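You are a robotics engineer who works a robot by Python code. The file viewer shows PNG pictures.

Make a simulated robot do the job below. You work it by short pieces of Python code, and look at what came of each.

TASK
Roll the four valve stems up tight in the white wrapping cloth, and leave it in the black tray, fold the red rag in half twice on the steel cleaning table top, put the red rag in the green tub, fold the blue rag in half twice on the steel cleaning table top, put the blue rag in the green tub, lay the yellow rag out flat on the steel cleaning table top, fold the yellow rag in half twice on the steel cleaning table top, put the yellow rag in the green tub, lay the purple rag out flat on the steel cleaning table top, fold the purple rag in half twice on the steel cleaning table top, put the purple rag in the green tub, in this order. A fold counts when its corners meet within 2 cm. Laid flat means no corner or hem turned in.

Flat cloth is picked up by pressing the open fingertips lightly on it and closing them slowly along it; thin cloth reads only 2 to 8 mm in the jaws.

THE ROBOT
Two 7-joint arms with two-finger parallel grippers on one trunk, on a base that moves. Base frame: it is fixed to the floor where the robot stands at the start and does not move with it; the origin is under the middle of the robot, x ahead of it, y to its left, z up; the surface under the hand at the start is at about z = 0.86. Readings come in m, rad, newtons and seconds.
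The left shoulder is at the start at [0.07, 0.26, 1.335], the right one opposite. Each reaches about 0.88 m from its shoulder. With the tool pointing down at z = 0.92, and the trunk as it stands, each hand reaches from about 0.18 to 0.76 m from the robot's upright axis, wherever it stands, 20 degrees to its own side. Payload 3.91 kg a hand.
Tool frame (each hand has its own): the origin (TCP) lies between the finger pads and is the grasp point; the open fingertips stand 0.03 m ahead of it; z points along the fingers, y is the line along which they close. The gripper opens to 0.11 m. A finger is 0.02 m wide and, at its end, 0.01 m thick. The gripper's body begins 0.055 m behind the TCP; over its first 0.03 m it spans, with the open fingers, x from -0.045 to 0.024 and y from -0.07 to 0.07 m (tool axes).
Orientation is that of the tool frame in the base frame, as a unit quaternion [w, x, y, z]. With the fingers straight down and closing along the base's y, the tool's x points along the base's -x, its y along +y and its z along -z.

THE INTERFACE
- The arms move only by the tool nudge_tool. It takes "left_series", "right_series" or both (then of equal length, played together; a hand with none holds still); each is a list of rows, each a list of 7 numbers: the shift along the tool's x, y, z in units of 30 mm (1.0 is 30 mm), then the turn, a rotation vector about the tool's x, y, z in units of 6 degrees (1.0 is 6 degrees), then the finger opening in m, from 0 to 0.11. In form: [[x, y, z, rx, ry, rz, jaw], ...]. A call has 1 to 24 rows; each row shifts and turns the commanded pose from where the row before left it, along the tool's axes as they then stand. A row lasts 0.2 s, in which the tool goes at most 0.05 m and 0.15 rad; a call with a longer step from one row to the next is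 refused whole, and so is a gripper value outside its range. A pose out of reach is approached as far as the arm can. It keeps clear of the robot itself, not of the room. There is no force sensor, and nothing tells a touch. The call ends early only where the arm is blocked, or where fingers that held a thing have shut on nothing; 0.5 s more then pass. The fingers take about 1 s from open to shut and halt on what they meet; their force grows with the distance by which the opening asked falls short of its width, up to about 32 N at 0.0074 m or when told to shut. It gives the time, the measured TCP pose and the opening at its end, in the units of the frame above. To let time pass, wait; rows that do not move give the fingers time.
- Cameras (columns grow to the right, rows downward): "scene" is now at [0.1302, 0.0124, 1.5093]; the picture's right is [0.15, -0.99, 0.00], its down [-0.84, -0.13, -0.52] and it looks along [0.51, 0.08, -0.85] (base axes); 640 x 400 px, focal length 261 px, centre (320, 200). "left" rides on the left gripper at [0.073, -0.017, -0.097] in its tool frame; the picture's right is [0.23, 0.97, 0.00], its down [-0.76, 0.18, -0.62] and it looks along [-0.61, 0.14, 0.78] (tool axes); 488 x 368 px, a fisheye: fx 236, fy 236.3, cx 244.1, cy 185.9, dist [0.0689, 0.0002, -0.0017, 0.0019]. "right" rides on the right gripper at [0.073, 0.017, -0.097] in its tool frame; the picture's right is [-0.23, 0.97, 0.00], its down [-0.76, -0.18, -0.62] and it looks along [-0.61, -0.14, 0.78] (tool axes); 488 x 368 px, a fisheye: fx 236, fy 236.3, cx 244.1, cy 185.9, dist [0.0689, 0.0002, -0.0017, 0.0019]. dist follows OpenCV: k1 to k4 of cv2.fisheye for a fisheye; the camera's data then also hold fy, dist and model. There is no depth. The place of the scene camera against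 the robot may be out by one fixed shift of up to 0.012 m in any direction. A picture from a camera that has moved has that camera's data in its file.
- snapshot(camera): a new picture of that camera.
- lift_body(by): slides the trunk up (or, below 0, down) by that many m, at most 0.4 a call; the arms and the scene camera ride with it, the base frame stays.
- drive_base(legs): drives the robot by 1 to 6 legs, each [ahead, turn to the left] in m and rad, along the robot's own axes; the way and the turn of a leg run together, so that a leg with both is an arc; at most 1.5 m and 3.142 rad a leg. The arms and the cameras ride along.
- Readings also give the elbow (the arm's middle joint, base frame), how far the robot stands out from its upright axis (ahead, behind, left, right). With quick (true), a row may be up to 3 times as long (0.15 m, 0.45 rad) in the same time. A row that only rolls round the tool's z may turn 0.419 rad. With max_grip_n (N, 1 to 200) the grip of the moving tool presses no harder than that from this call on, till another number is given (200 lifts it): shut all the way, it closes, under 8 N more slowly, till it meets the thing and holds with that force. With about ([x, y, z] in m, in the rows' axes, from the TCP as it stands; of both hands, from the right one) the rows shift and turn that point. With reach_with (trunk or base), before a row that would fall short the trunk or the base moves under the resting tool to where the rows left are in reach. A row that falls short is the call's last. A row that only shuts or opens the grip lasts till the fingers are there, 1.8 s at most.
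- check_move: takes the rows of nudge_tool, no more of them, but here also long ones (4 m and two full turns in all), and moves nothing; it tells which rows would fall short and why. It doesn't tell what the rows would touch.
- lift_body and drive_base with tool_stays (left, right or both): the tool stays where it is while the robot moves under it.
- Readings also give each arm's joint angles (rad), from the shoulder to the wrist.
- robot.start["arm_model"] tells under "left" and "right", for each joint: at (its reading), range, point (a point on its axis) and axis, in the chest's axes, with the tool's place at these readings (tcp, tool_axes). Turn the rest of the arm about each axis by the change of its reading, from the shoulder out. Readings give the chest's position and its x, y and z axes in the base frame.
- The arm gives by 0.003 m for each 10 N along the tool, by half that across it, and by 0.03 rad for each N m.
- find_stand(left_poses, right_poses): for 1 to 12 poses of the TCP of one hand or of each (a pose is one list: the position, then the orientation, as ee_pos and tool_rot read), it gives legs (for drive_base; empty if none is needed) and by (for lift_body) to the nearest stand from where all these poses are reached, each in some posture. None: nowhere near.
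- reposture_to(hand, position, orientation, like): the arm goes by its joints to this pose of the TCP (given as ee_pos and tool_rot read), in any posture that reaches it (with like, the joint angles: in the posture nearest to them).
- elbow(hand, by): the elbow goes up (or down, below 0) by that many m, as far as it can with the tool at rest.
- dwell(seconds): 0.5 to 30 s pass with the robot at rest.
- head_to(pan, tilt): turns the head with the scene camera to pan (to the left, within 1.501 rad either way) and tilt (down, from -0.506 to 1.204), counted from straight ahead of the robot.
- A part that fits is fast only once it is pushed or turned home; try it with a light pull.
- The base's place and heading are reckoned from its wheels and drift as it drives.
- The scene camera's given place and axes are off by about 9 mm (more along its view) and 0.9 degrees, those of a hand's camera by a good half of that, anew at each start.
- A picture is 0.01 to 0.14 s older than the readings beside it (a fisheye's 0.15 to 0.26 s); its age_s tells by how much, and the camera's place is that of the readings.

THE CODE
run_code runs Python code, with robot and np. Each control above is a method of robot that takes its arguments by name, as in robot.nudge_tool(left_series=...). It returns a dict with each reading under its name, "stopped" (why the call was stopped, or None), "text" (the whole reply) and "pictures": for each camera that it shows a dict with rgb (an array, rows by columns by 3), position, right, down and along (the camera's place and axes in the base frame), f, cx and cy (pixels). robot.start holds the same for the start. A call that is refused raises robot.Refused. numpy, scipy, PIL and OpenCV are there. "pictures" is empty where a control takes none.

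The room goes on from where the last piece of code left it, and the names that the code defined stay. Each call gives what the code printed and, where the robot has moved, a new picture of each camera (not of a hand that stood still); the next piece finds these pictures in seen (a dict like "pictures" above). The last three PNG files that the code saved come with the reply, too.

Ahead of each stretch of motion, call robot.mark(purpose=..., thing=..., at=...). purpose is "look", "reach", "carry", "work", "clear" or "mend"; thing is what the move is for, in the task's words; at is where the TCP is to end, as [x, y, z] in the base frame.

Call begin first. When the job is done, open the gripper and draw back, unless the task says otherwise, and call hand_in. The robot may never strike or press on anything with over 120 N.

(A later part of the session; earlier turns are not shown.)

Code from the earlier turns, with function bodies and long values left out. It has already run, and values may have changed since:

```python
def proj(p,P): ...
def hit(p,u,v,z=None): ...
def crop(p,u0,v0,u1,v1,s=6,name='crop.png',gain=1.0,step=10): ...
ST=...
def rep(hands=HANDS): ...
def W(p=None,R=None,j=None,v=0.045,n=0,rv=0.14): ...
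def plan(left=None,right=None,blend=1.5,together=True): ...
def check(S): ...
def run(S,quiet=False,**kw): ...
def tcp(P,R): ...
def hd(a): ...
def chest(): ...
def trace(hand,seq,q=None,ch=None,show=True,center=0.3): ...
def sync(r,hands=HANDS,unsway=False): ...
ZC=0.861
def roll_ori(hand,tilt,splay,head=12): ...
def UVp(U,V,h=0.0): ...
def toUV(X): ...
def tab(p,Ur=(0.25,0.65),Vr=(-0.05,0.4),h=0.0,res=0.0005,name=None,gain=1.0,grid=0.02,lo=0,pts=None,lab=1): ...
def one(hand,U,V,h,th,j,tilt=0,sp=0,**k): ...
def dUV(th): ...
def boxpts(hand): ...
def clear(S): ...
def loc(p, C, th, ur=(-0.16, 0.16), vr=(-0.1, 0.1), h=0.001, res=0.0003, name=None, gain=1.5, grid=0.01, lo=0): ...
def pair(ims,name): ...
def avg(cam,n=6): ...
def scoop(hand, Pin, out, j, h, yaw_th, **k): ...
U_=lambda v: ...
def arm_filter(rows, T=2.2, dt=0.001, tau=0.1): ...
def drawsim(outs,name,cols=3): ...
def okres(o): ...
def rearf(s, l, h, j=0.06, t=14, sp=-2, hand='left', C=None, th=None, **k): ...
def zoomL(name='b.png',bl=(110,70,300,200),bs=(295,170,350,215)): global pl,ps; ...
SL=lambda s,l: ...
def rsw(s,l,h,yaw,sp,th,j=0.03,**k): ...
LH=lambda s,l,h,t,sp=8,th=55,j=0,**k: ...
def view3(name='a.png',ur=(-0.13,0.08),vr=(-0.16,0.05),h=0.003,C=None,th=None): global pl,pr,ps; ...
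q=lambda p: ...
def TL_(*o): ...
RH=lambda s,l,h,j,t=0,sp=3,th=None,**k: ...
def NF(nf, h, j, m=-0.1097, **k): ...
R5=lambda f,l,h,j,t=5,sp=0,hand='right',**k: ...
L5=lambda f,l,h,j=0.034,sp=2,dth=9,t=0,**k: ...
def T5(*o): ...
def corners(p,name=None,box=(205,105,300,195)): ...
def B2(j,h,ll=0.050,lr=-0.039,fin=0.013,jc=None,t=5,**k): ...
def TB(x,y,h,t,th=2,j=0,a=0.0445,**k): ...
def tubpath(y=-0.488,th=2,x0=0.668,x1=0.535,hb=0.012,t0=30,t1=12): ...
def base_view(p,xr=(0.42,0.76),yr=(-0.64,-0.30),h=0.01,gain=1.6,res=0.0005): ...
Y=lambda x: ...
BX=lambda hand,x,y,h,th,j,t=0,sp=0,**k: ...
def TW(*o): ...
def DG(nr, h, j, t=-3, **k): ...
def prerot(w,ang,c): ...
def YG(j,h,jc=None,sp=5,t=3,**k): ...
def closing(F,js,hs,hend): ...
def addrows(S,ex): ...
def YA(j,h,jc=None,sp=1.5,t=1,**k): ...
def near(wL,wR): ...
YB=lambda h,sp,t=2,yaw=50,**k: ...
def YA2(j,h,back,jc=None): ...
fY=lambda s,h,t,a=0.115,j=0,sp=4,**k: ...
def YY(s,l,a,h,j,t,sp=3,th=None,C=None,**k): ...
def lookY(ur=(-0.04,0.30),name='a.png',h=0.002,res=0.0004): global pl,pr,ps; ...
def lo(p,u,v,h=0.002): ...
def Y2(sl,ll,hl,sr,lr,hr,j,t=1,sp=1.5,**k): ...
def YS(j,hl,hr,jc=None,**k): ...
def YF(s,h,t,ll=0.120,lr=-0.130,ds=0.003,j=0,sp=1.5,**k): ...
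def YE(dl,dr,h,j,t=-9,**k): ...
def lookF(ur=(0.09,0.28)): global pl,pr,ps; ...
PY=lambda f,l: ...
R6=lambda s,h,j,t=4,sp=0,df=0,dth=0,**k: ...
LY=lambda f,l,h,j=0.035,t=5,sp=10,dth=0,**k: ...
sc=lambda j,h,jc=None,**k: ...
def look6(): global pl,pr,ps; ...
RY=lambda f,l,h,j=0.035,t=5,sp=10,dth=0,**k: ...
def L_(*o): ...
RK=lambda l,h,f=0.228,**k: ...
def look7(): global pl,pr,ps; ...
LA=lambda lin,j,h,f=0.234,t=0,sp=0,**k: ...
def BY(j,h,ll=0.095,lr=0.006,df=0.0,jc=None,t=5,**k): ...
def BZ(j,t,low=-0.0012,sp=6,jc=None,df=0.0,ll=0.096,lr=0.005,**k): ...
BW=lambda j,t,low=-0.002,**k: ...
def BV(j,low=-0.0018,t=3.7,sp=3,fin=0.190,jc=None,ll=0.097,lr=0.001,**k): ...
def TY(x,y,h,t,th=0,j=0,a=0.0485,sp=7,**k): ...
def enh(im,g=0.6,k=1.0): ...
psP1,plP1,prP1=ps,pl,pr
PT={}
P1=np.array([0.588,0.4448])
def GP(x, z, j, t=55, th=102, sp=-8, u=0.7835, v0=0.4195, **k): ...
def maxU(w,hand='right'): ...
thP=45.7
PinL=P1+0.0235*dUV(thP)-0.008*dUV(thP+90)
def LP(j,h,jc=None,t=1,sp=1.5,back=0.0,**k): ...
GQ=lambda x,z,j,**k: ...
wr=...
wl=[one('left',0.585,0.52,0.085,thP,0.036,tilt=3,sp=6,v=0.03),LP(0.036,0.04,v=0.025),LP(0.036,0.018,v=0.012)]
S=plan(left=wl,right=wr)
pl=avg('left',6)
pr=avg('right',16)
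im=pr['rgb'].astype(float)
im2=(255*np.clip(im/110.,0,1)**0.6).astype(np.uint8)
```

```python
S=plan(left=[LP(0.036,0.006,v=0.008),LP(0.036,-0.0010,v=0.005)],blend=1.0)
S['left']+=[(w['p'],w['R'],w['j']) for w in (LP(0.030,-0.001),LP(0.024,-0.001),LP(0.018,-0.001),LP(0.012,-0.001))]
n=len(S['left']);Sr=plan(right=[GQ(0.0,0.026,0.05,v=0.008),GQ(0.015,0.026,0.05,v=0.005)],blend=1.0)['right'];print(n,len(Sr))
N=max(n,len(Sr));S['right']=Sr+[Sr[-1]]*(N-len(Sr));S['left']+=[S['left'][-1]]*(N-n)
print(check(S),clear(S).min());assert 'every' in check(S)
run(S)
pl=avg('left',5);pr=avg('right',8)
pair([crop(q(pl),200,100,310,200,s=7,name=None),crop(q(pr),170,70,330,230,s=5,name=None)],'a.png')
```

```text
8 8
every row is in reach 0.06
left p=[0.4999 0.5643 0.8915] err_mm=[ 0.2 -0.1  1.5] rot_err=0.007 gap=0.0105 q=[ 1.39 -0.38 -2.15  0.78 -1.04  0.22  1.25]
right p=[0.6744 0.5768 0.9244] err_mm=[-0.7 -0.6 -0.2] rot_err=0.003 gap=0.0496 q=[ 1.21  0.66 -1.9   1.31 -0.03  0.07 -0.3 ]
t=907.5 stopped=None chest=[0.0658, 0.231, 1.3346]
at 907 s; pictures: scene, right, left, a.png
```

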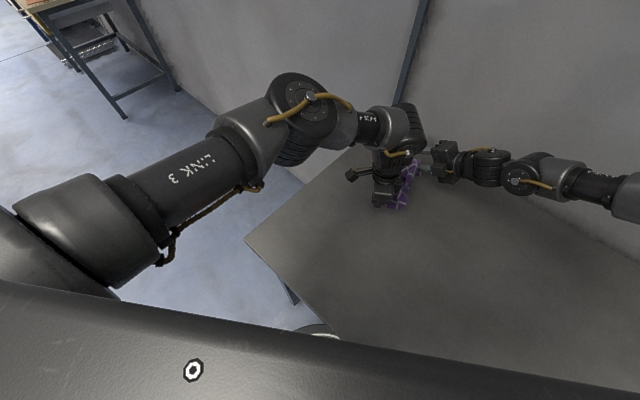

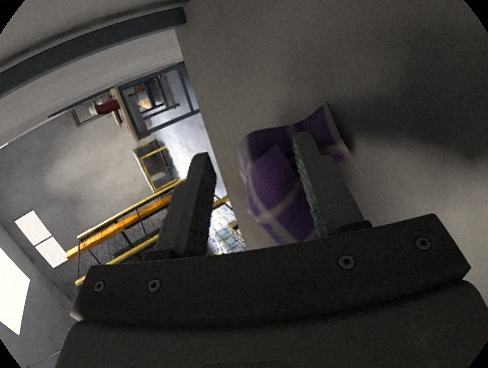

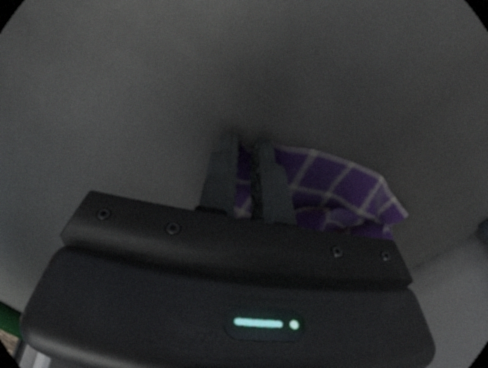

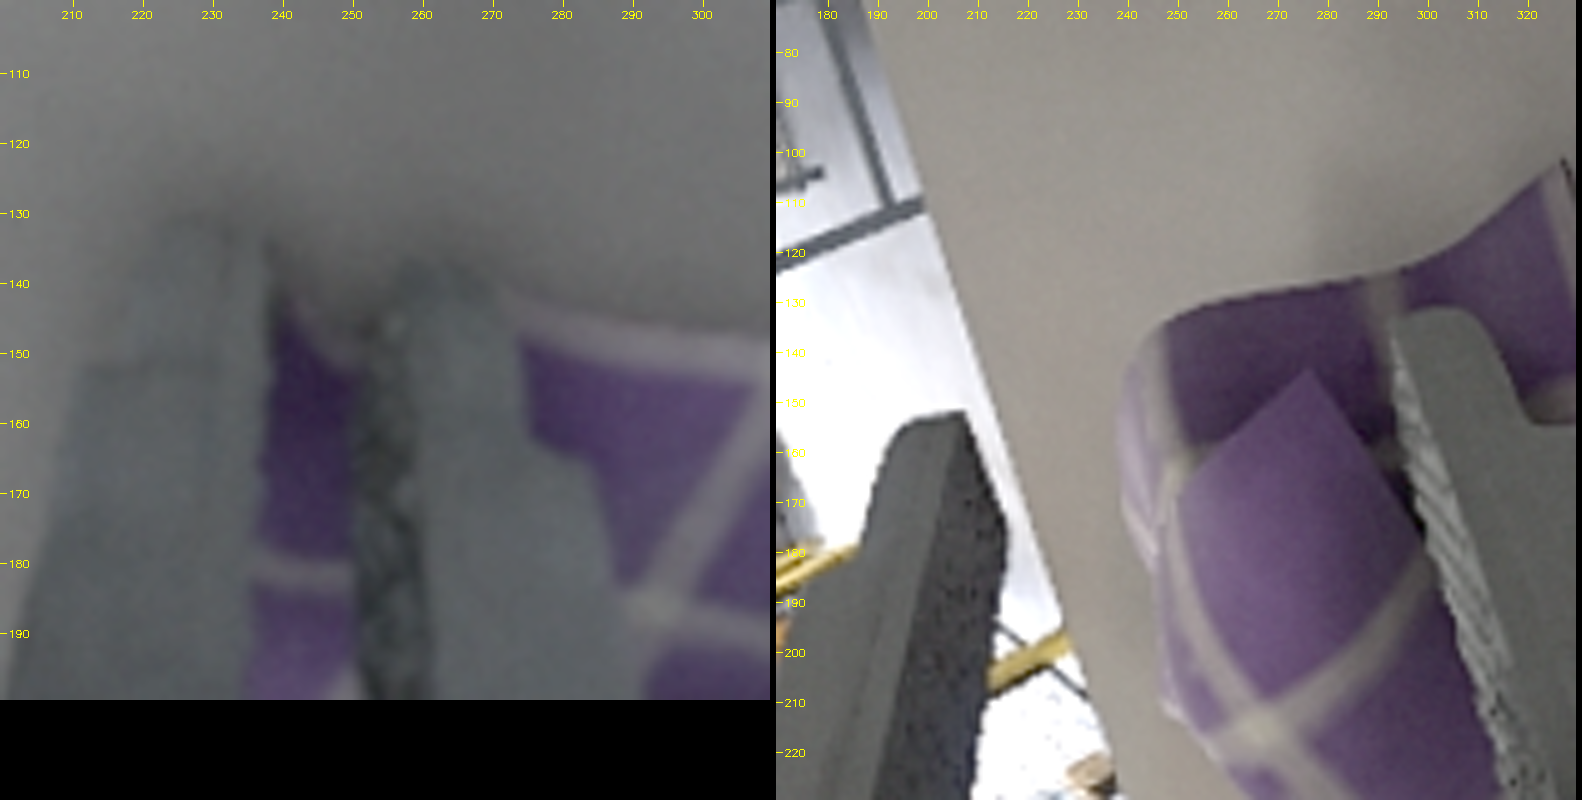

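```python
wR=[GQ(0.0155,0.031,0.042),GQ(0.016,0.036,0.033),GQ(0.016,0.041,0.024),GQ(0.016,0.045,0.015),GQ(0.016,0.047,0.008)]+[dict(GQ(0.016,0.048+d,0.002),j=0.0) for d in (0,0.0003,0.0006)]
wL=[LP(0.007,-0.0006),LP(0.004,-0.0002,jc=0),LP(0.004,0.0002,jc=0),LP(0.004,0.0004,jc=0)];wL+=[wL[-1]]*4
S={'left':[(w['p'],w['R'],w['j']) for w in wL],'right':[(w['p'],w['R'],w['j']) for w in wR]}
print(check(S),clear(S).min());assert 'every' in check(S)
robot.mark(purpose='reach',thing='purple rag',at=list(wR[-1]['p']))
run(S)
pl=avg('left',5);pr=avg('right',8)
pair([crop(q(pl),200,100,310,200,s=7,name=None),crop(q(pr),190,70,350,230,s=5,name=None)],'a.png')
```

```text
every row is in reach 0.061
left p=[0.5029 0.5669 0.8919] err_mm=[ 0.4 -0.4  0.5] rot_err=0.006 gap=0.0014 q=[ 1.38 -0.39 -2.17  0.73 -1.04  0.25  1.23]
right p=[0.6778 0.5641 0.9273] err_mm=[ 0.1 -0.8 -0.2] rot_err=0.003 gap=0.0017 q=[ 1.22  0.69 -1.93  1.35 -0.    0.07 -0.29]
t=909.4 stopped=None chest=[0.066, 0.2311, 1.3356]
at 909 s; pictures: scene, right, left, a.png
```

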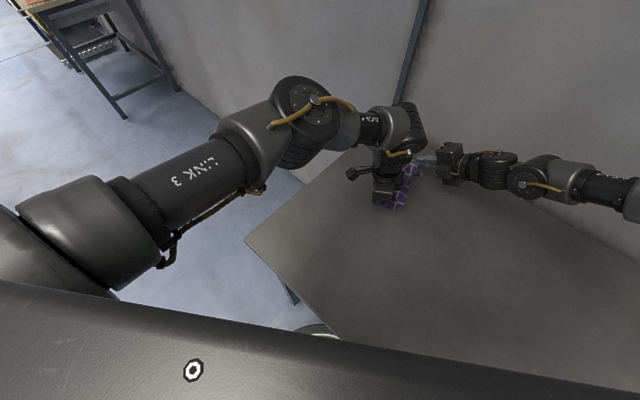

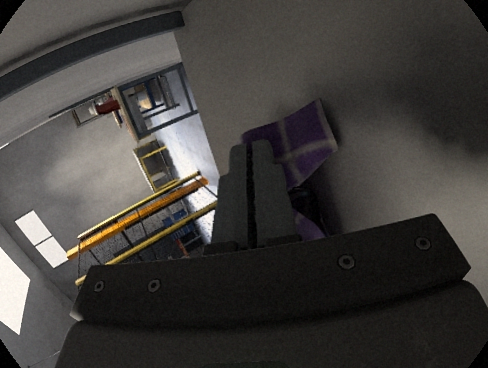

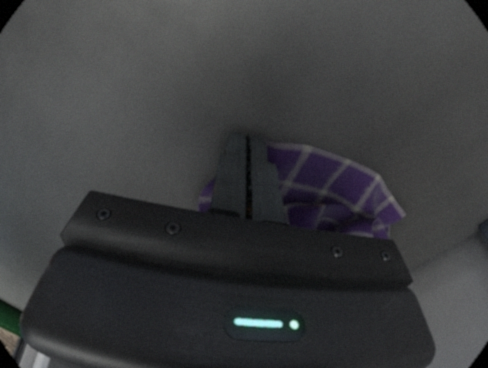

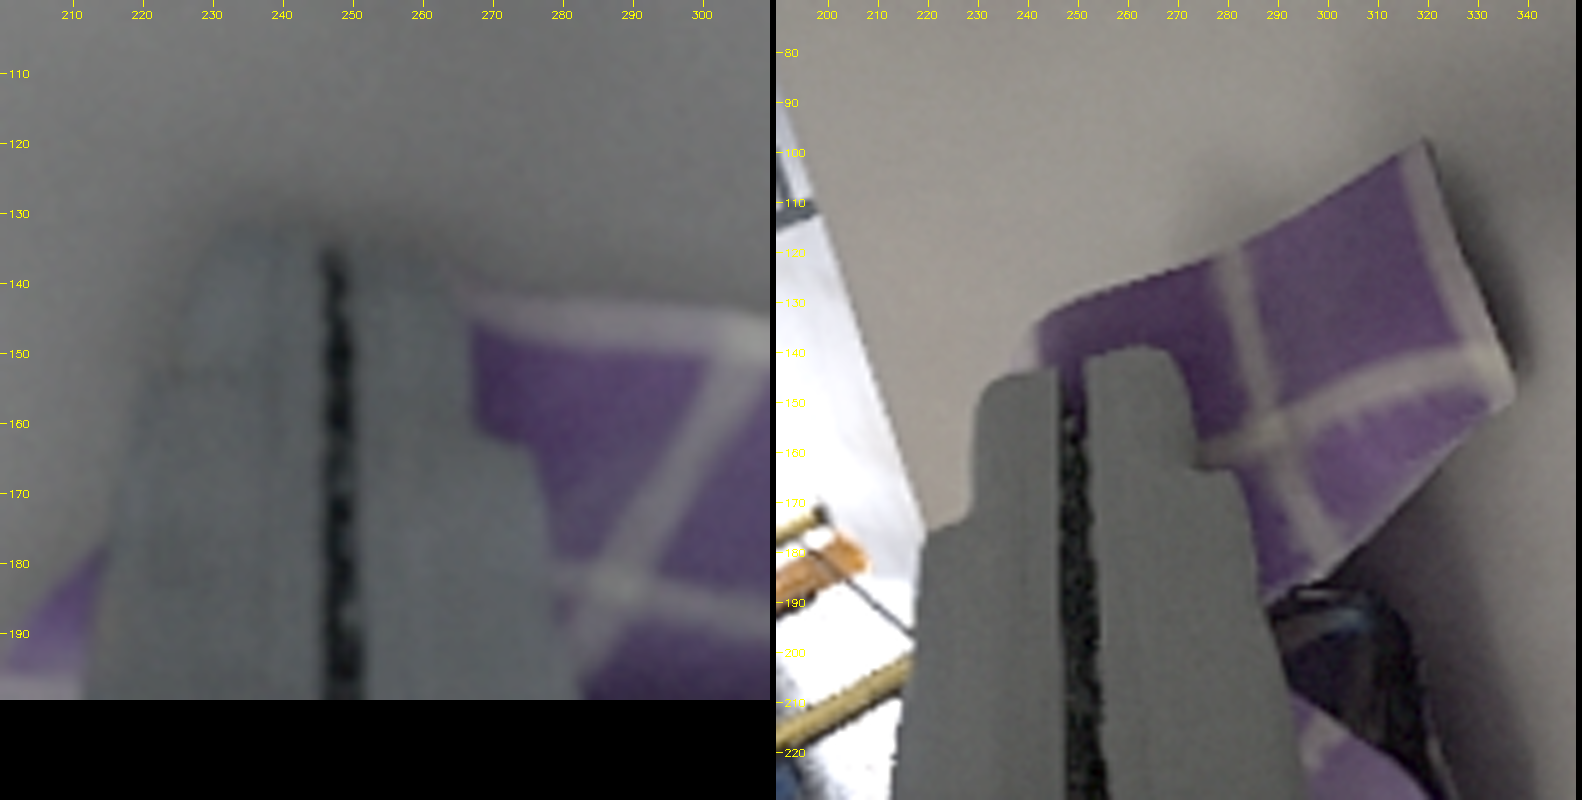

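```python
pr=avg('right',20);prH0=pr
im=pr['rgb'].astype(float);im2=(255*np.clip(im/90.,0,1)**0.55).astype(np.uint8)
crop(dict(pr,rgb=im2),270,160,360,250,s=11,name='a.png',step=5)
for uv in((316,192),(322,225),(303,187)): print(uv,[toUV(hit(pr,*uv,ZC+h)).round(3) for h in (0,0.01,0.02)])
```

```text
(316, 192) [array([0.726, 0.434, 0.   ]), array([0.736, 0.425, 0.01 ]), array([0.747, 0.415, 0.02 ])]
(322, 225) [array([0.692, 0.43 , 0.   ]), array([0.705, 0.42 , 0.01 ]), array([0.718, 0.411, 0.02 ])]
(303, 187) [array([0.725, 0.45 , 0.   ]), array([0.735, 0.438, 0.01 ]), array([0.745, 0.427, 0.02 ])]
at 909 s; pictures: a.png
```

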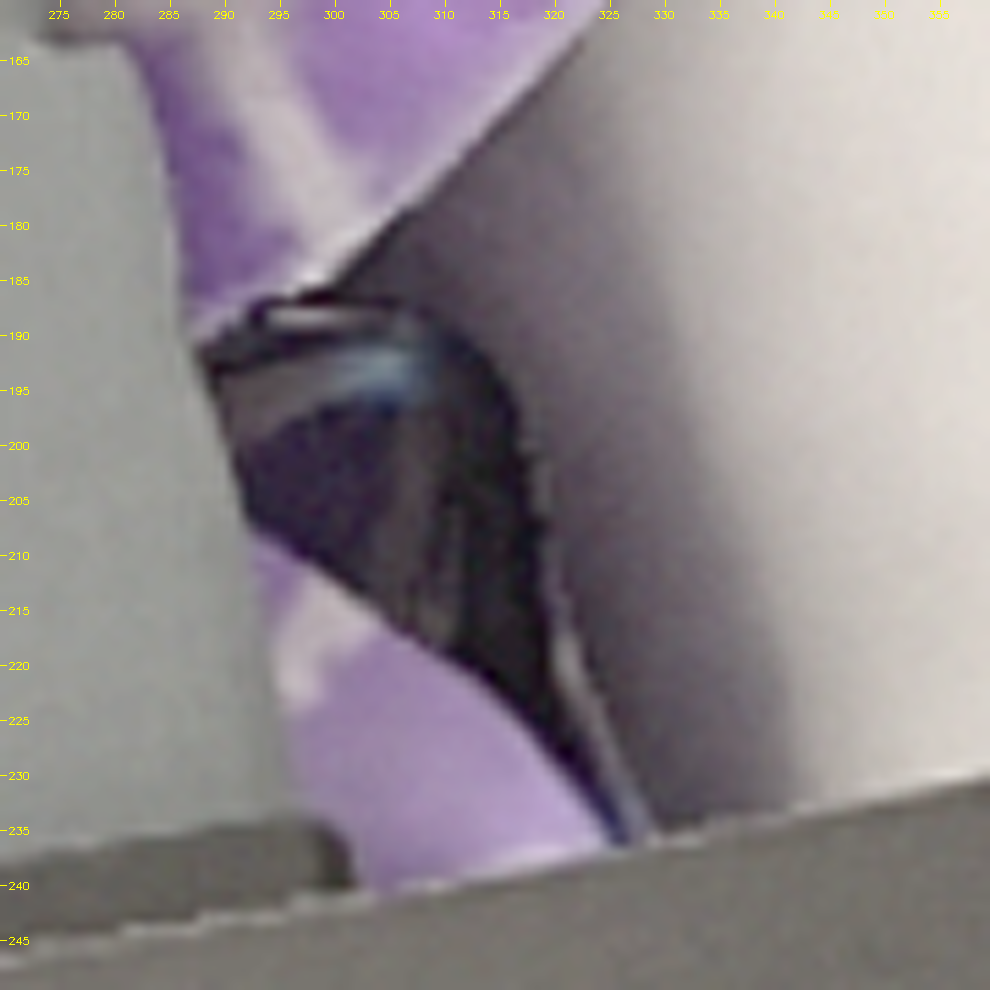

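```python
wl=[one('left',0.603,0.452,0.03,thP,0,tilt=3,sp=2,v=0.015),one('left',0.588,0.478,0.15,50,0,tilt=14,sp=4,v=0.028)]
wr=[one('right',0.781,0.437,0.075,99,0,tilt=53,sp=-5,v=0.015),one('right',0.755,0.432,0.18,80,0,tilt=42,sp=0,v=0.028)]
S=plan(left=wl,right=wr);print(len(S['left']),check(S),clear(S).min(),max(maxU(dict(p=p,R=R))[0] for p,R,j in S['right']))
print([round(float(np.linalg.norm((l[0]+0.025*l[1][:,2])-(r[0]+0.025*r[1][:,2]))),3) for l,r in zip(S['left'],S['right'])])
assert 'every' in check(S)
robot.mark(purpose='carry',thing='purple rag',at=list(wl[-1]['p']))
run(S)
ps=avg('scene',5);crop(q(ps),340,110,470,230,s=7,name='a.png');
```

```text
8 every row is in reach 0.067 0.866
[0.181, 0.182, 0.183, 0.181, 0.179, 0.178, 0.177, 0.176]
left p=[0.4698 0.5848 1.0402] err_mm=[ 0.3 -0.8  0.2] rot_err=0.001 gap=0.0000 q=[ 1.7  -0.11 -1.89  1.49 -1.2  -0.09  1.66]
right p=[0.6453 0.5593 1.0632] err_mm=[ 0.1 -0.5 -0.1] rot_err=0.004 gap=0.0017 q=[ 1.6   0.71 -1.87  1.78 -0.61 -0.34  0.34]
t=911.7 stopped=None chest=[0.0663, 0.2313, 1.3306]
at 912 s; pictures: scene, right, left, a.png
```

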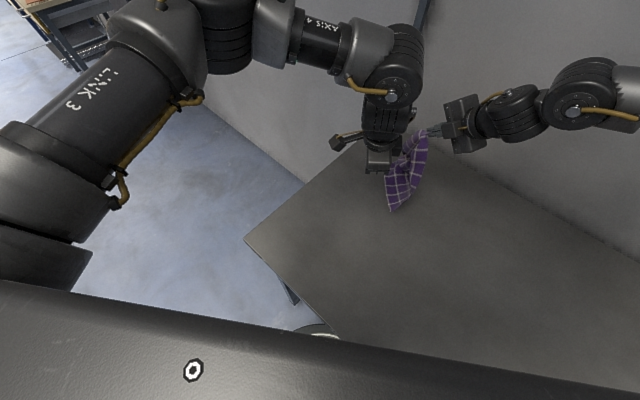

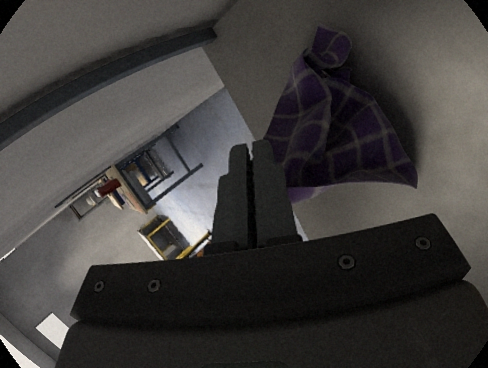

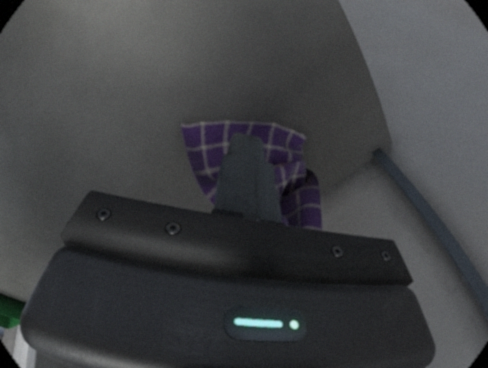

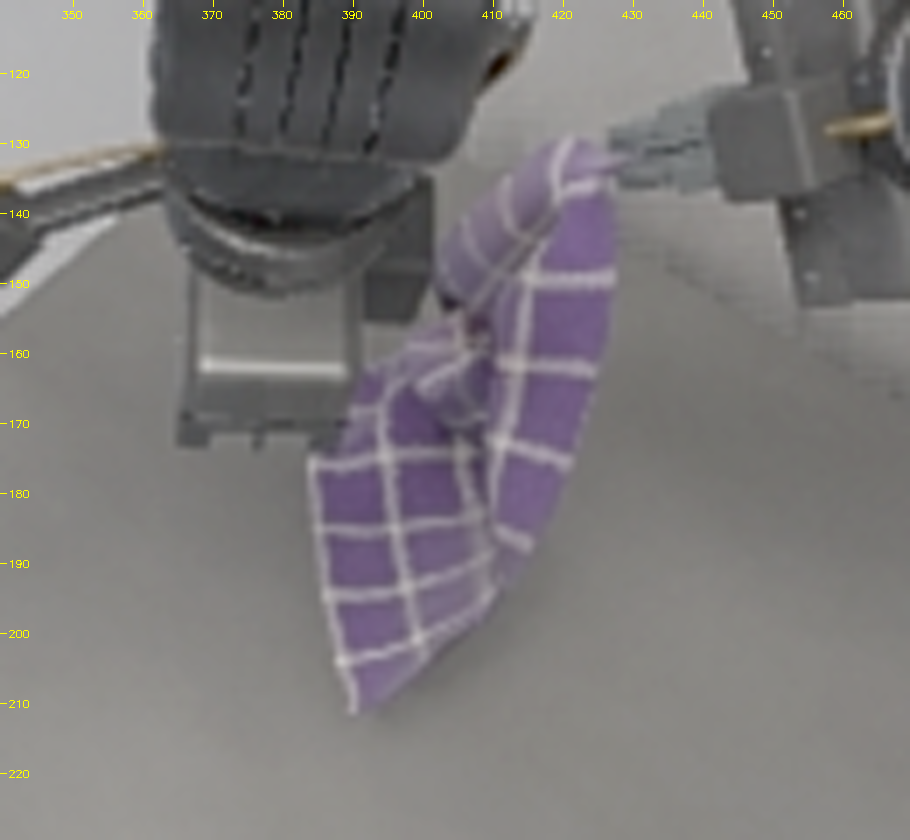

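```python
pl=avg('left',8);pr=avg('right',8);ps=avg('scene',8)
pair([tab(q(p),Ur=(0.55,0.78),Vr=(0.36,0.56),h=0.002,res=0.00036,gain=1.2) for p in (pl,ps,pr)],'a.png')
pair([crop(q(pl),170,105,330,235,s=5,name=None),crop(q(pr),260,15,430,210,s=4,name=None)],'b.png')
```

```text
at 912 s; pictures: a.png, b.png
```

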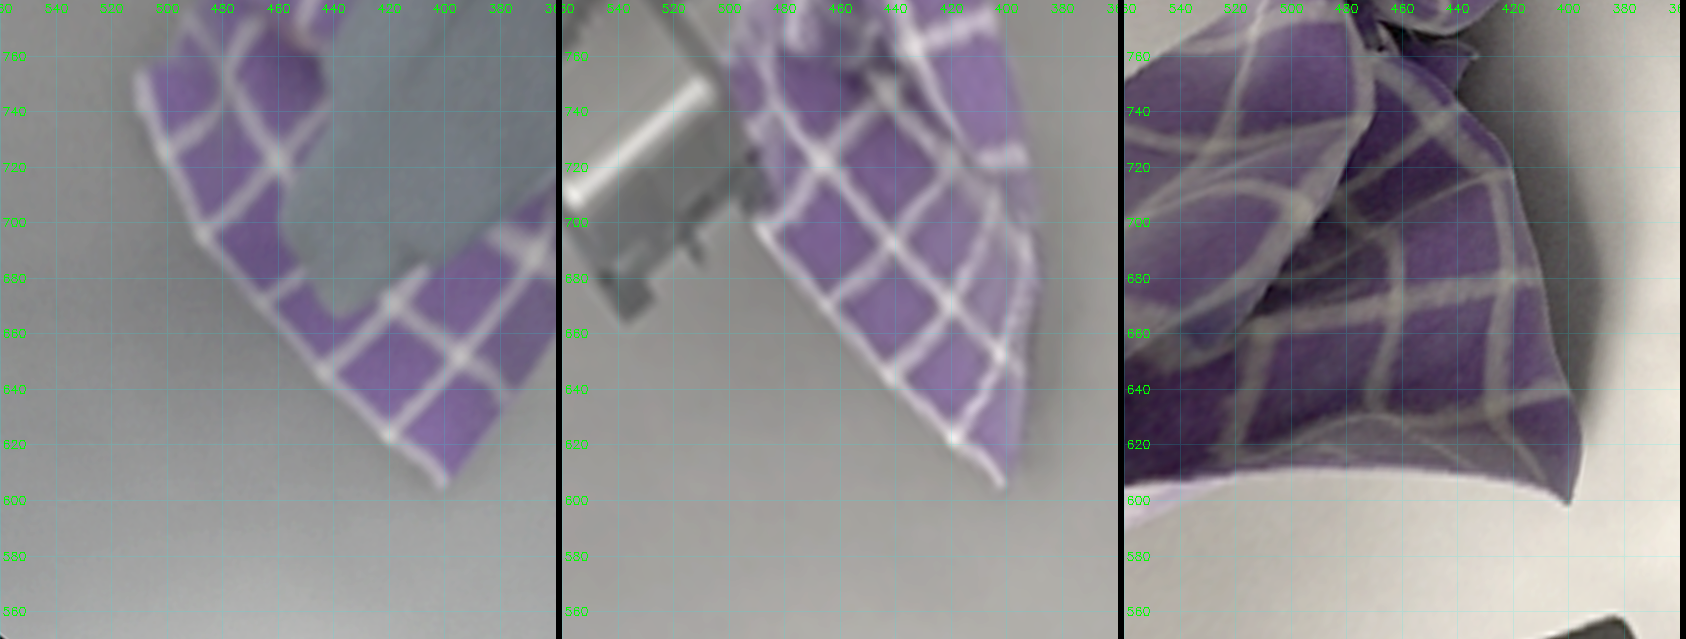

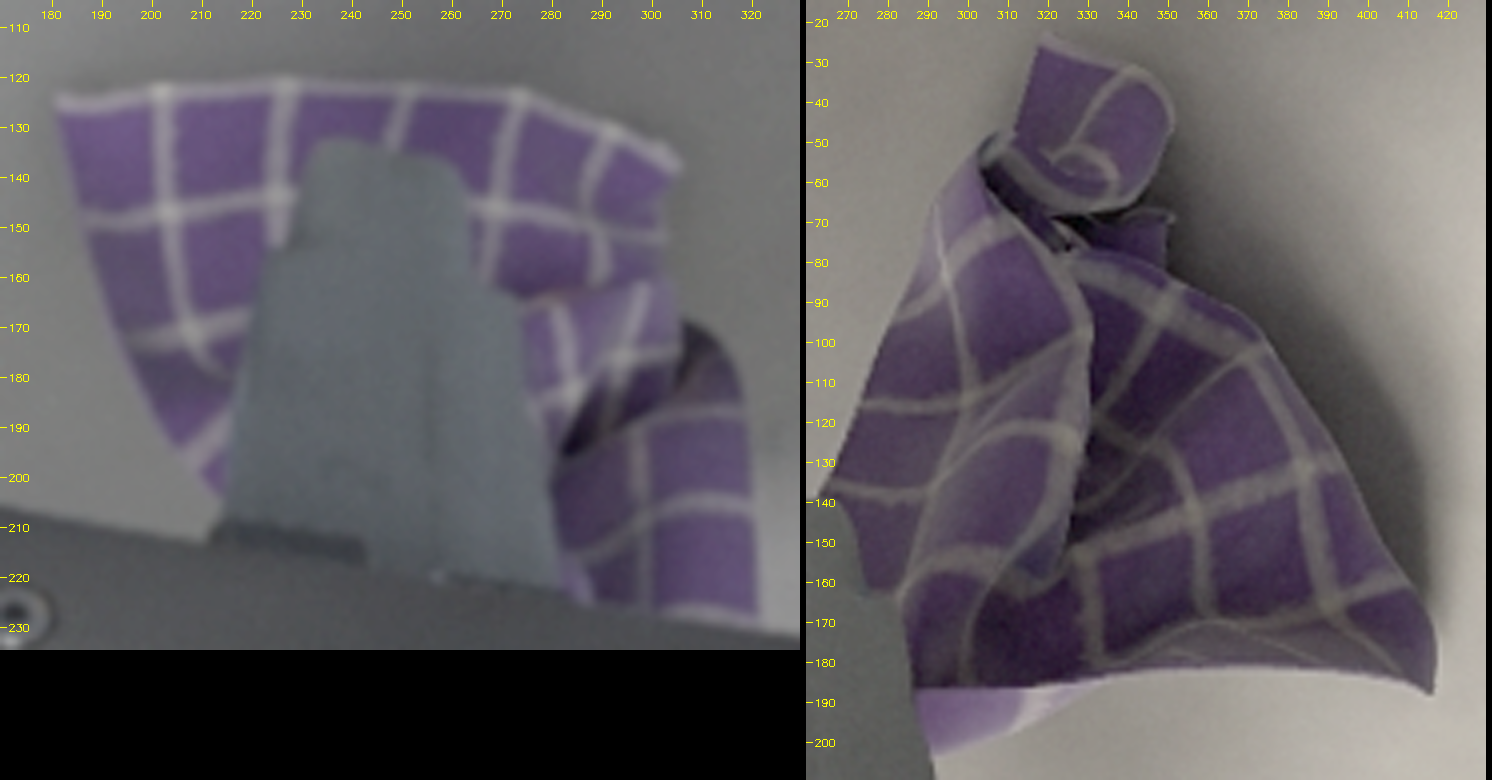

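```python
wr=[one('right',0.745,0.36,0.135,70,0,tilt=36,sp=2,v=0.025),one('right',0.737,0.272,0.065,60,0,tilt=28,sp=4,v=0.025)]
wl=[one('left',0.585,0.45,0.10,53,0.03,tilt=8,sp=4,v=0.025),one('left',0.60,0.41,0.05,55,0.04,tilt=3,sp=3,v=0.025)]
S=plan(left=wl,right=wr);print(len(S['left']),check(S),clear(S).min(),max(maxU(dict(p=p,R=R))[0] for p,R,j in S['right']));print(trace('left',S['left'],show=False)[-1].round(2))
assert 'every' in check(S)
robot.mark(purpose='mend',thing='purple rag',at=list(wl[-1]['p']))
run(S)
pl=avg('left',8);pr=avg('right',8);ps=avg('scene',8)
pair([tab(q(p),Ur=(0.55,0.78),Vr=(0.26,0.50),h=0.002,res=0.00042,gain=1.2) for p in (pl,ps,pr)],'a.png')
crop(q(pl),170,90,380,235,s=6,name='b.png');
```

```text
10 every row is in reach 0.077 0.817
[ 1.46 -0.33 -1.93  1.01 -1.18  0.03  1.53  0.03  0.  ]
left p=[0.4988 0.5256 0.941 ] err_mm=[-0.7  0.2  0.1] rot_err=0.004 gap=0.0391 q=[ 1.48 -0.33 -1.96  1.03 -1.15  0.05  1.56]
right p=[0.659  0.4061 0.9523] err_mm=[-0.1  0.  -0.1] rot_err=0.005 gap=0.0017 q=[ 1.46  0.92 -1.96  1.92 -0.67 -0.46  0.54]
t=914.2 stopped=None chest=[0.0659, 0.2315, 1.3305]
at 914 s; pictures: scene, right, left, a.png, b.png
```

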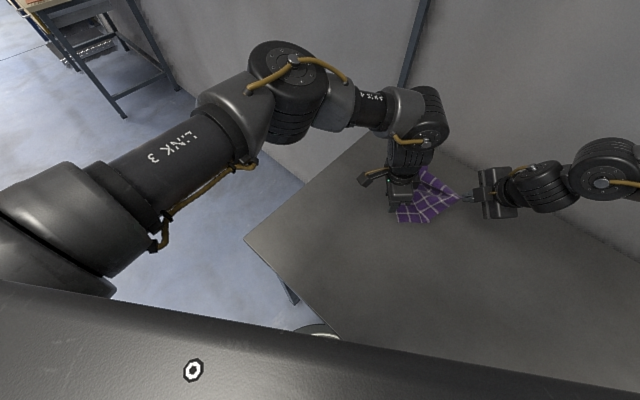

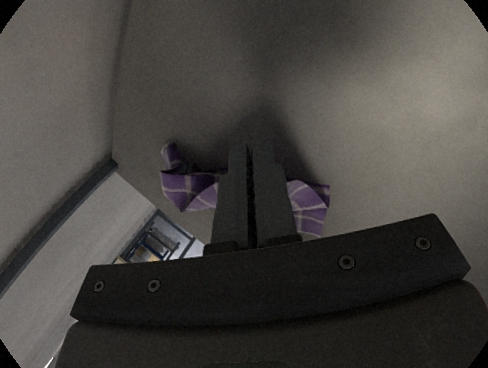

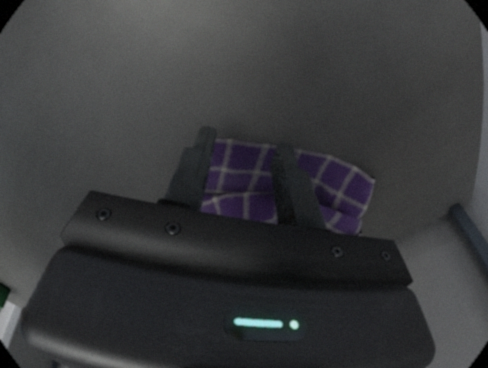

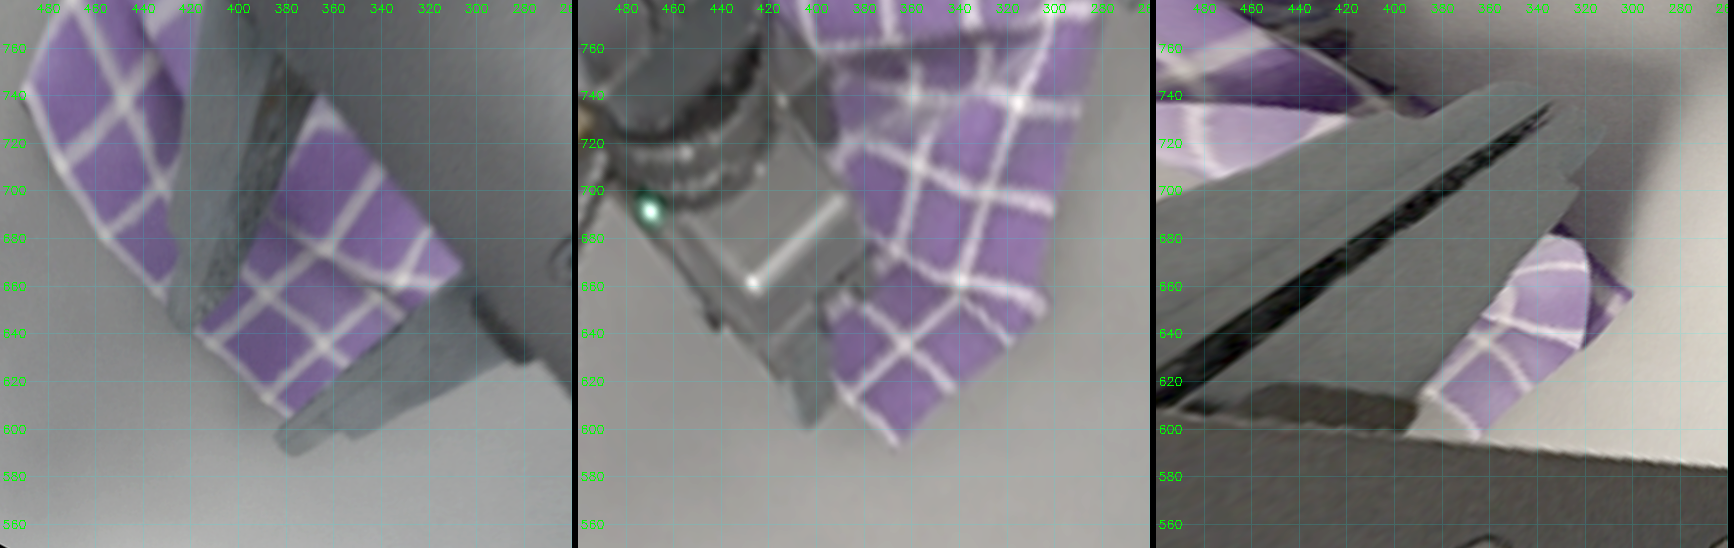

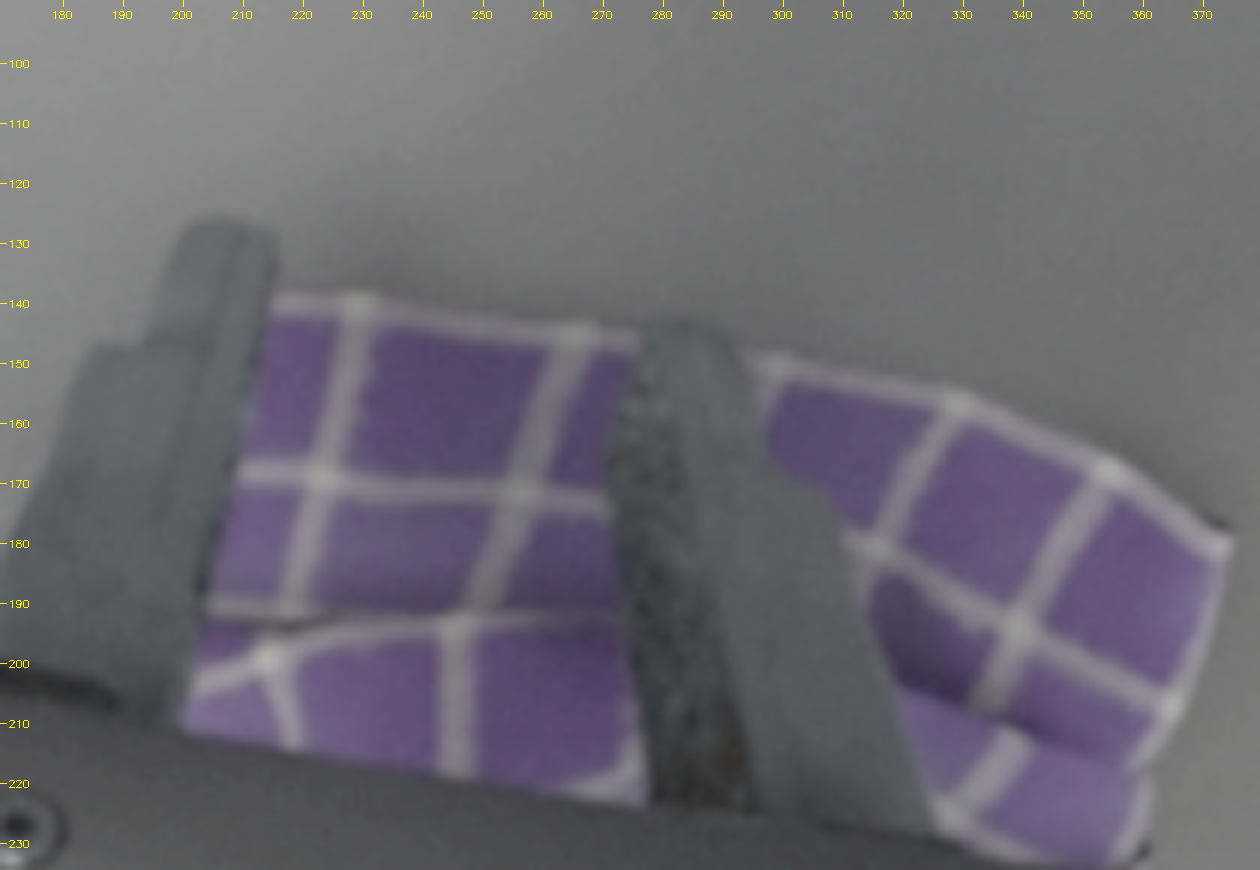

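```python
P1=np.array([0.5935,0.367]);thP=60;PinL=P1+0.029*dUV(thP)-0.007*dUV(thP+90)
wl=[LP(0.042,0.02,v=0.015),LP(0.042,-0.001,v=0.008),LP(0.004,0,jc=0)]
S=plan(left=wl);print(check(S),clear(S).min());print(trace('left',S['left'],show=False)[-1].round(2))
for dh in (-12,-20):
    c,h=chest();c=c.copy()
    tl=trace('left',[(w['p'],w['R'],0) for w in wl]*2,ch=(c,h+dh),show=False)[-1];tr_=trace('right',[ST['cmd']['right']+(0,)]*4,ch=(c,h+dh),show=False)[-1];print(dh,tl.round(2),tr_.round(2))
```

```text
left hand would fall short: row 4, 5, 6, 7, 8 (row 4: joint 2 at its end (1 is at the shoulder); short by 0.014 m and 0.017 rad; no clear posture reaches the last pose from here; it does with the base 0.1 m ahead and 0.0 to the left; it does with the tool turned by [0.07, -0.244, 0.0] rad about the base axes; with reach_with the robot looks for a place from which the rows are in reach) 0.078
[ 1.09 -0.38 -1.24  0.62 -1.35 -0.67  1.06  0.11  0.03]
-12 [ 1.35 -0.17 -1.9   1.03 -1.19 -0.06  1.67  0.07  0.  ] [ 1.25  0.65 -1.57  1.69 -0.91 -0.44  0.37  0.01  0.  ]
-20 [ 1.39  0.03 -1.93  1.27 -1.15 -0.1   1.85  0.06  0.  ] [ 1.28  0.45 -1.59  1.53 -0.91 -0.37  0.29  0.01  0.  ]
at 914 s; pictures: scene
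```

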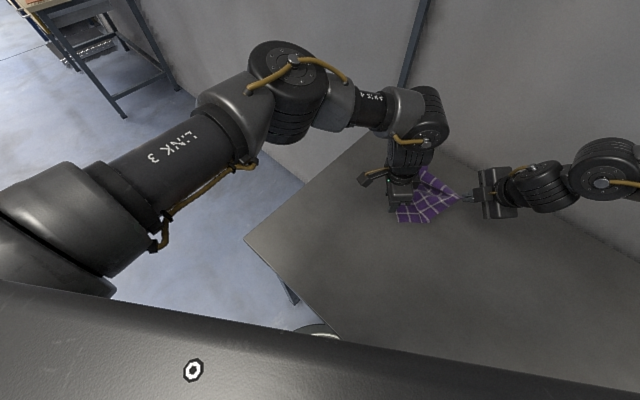

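```python
r=robot.drive_base(legs=[[0.0,-0.36]],tool_stays='both');print(r['stopped'],r['robot x, y, heading']);sync(r);rep()
pl=avg('left',6);pr=avg('right',4);ps=avg('scene',8)
pair([tab(q(p),Ur=(0.55,0.78),Vr=(0.26,0.50),h=0.002,res=0.00042,gain=1.2) for p in (pl,ps,pr)],'a.png')
```

```text
None [0.0662, 0.2315, 0.444]
left p=[0.4989 0.5259 0.9409] err_mm=[0. 0. 0.] rot_err=0.000 gap=0.0391 q=[ 1.49  0.17 -1.91  1.57 -1.18 -0.14  1.9 ]
right p=[0.6589 0.4058 0.9523] err_mm=[0. 0. 0.] rot_err=0.000 gap=0.0017 q=[ 1.46  0.4  -1.91  1.55 -0.71 -0.27  0.44]
t=918.3 stopped=None chest=[0.066, 0.2311, 1.3298]
at 918 s; pictures: scene, a.png
```

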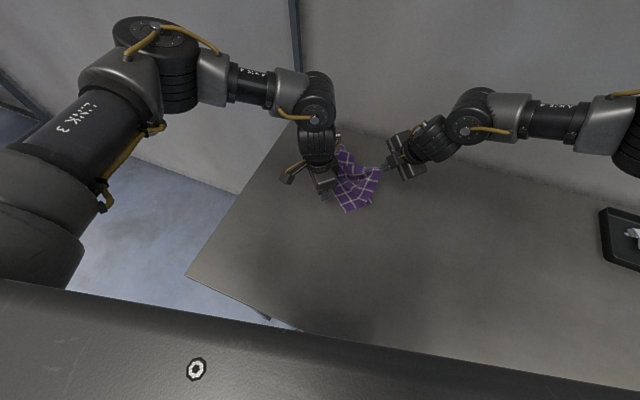

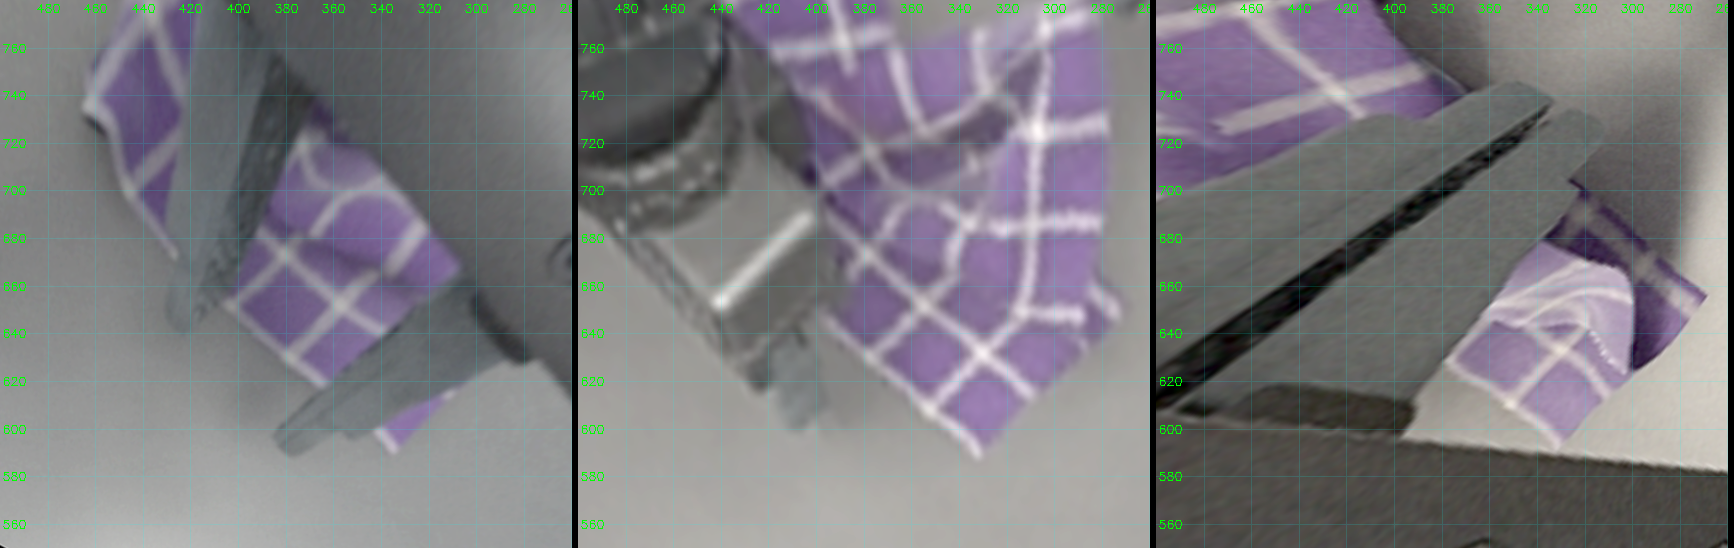

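```python
P1=np.array([0.590,0.3335]);thP=60;PinL=P1+0.029*dUV(thP)-0.007*dUV(thP+90)
wl=[LP(0.042,0.022,v=0.022),LP(0.042,0.006,v=0.01),LP(0.042,-0.001,v=0.005)]
S=plan(left=wl,blend=1.2);print(check(S),clear(S).min());assert 'every' in check(S) and clear(S).min()>0.02
robot.mark(purpose='mend',thing='purple rag',at=list(wl[-1]['p']))
run(S)
pl=avg('left',6)
pair([crop(q(pl),190,100,320,210,s=6,name=None),loc(q(pl),P1,thP,ur=(-0.04,0.07),vr=(-0.06,0.03),h=0.001,res=0.00016,gain=1.1)],'a.png')
```

```text
every row is in reach 0.059
left p=[0.5173 0.4518 0.8913] err_mm=[ 0.4 -0.4  1.3] rot_err=0.005 gap=0.0422 q=[ 1.37 -0.04 -1.92  1.31 -1.18 -0.13  1.96]
t=920.2 stopped=None chest=[0.0658, 0.2309, 1.3298]
at 920 s; pictures: scene, left, a.png
```

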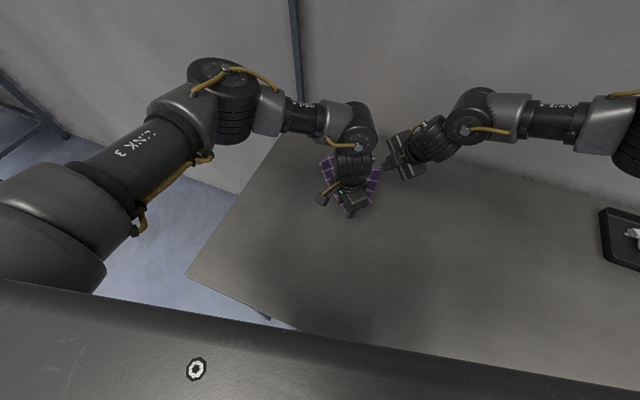

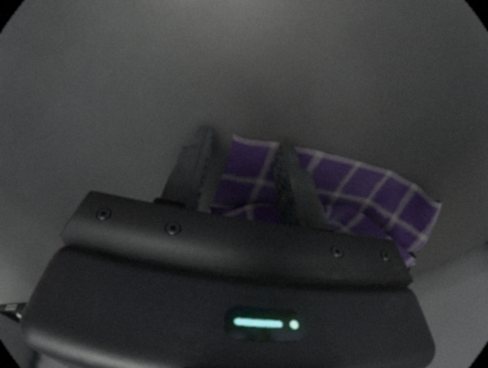

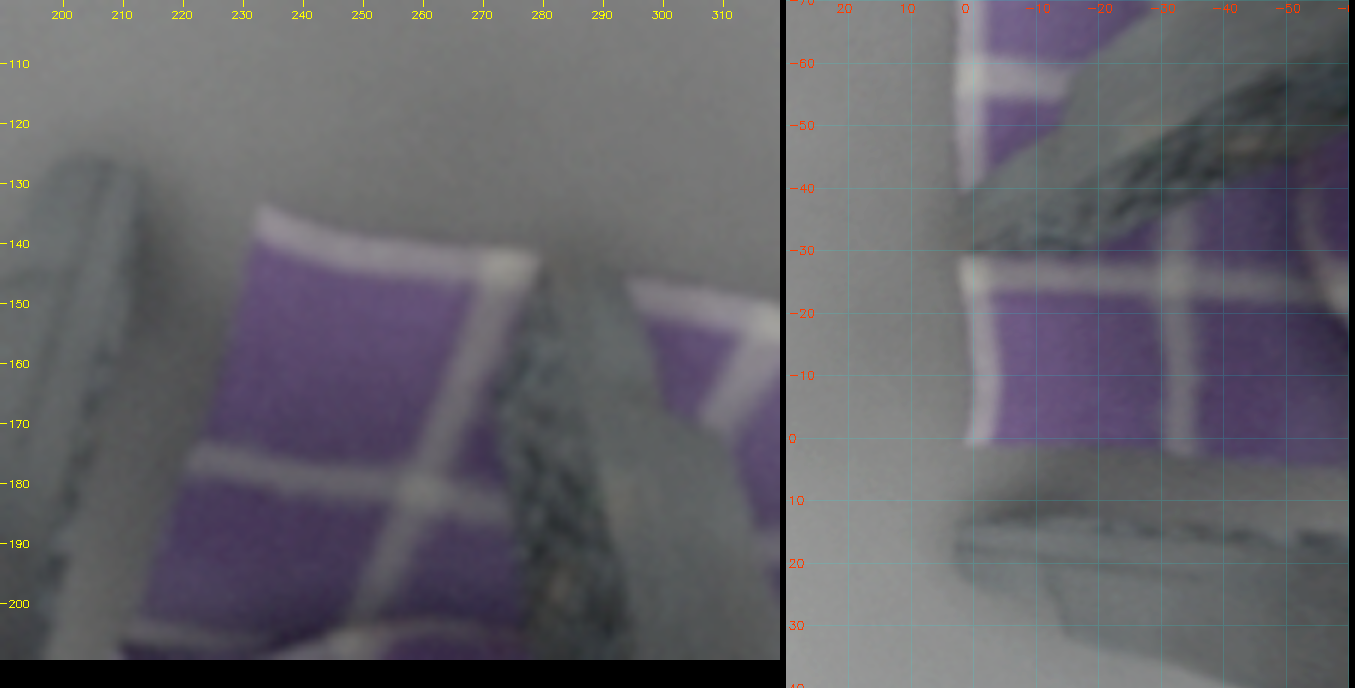

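```python
wL=[LP(j,-0.001) for j in (0.036,0.030,0.024,0.018,0.012)]+[LP(0.007,-0.0008),LP(0.004,-0.0005,jc=0),LP(0.004,-0.0003,jc=0),LP(0.004,0.0,jc=0)]
run({'left':[(w['p'],w['R'],w['j']) for w in wL]})
pl=avg('left',4);a_=crop(q(pl),200,100,310,200,s=7,name=None)
run(plan(left=[LP(0.004,0.012,jc=0,v=0.008),LP(0.004,0.045,jc=0,t=6,sp=3,v=0.015)]))
pl=avg('left',4);pair([a_,crop(q(pl),200,100,310,200,s=7,name=None)],'a.png')
```

```text
left p=[0.5263 0.468  0.8916] err_mm=[-0.1 -0.7  0.6] rot_err=0.005 gap=0.0024 q=[ 1.38 -0.02 -1.92  1.27 -1.17 -0.11  1.91]
t=922.0 stopped=None chest=[0.0657, 0.2309, 1.3298]
left p=[0.5245 0.4667 0.9357] err_mm=[ 0.1 -0.1 -0.1] rot_err=0.004 gap=0.0024 q=[ 1.47 -0.02 -1.9   1.43 -1.23 -0.17  2.05]
t=923.7 stopped=None chest=[0.066, 0.2313, 1.3288]
at 924 s; pictures: scene, left, a.png
```

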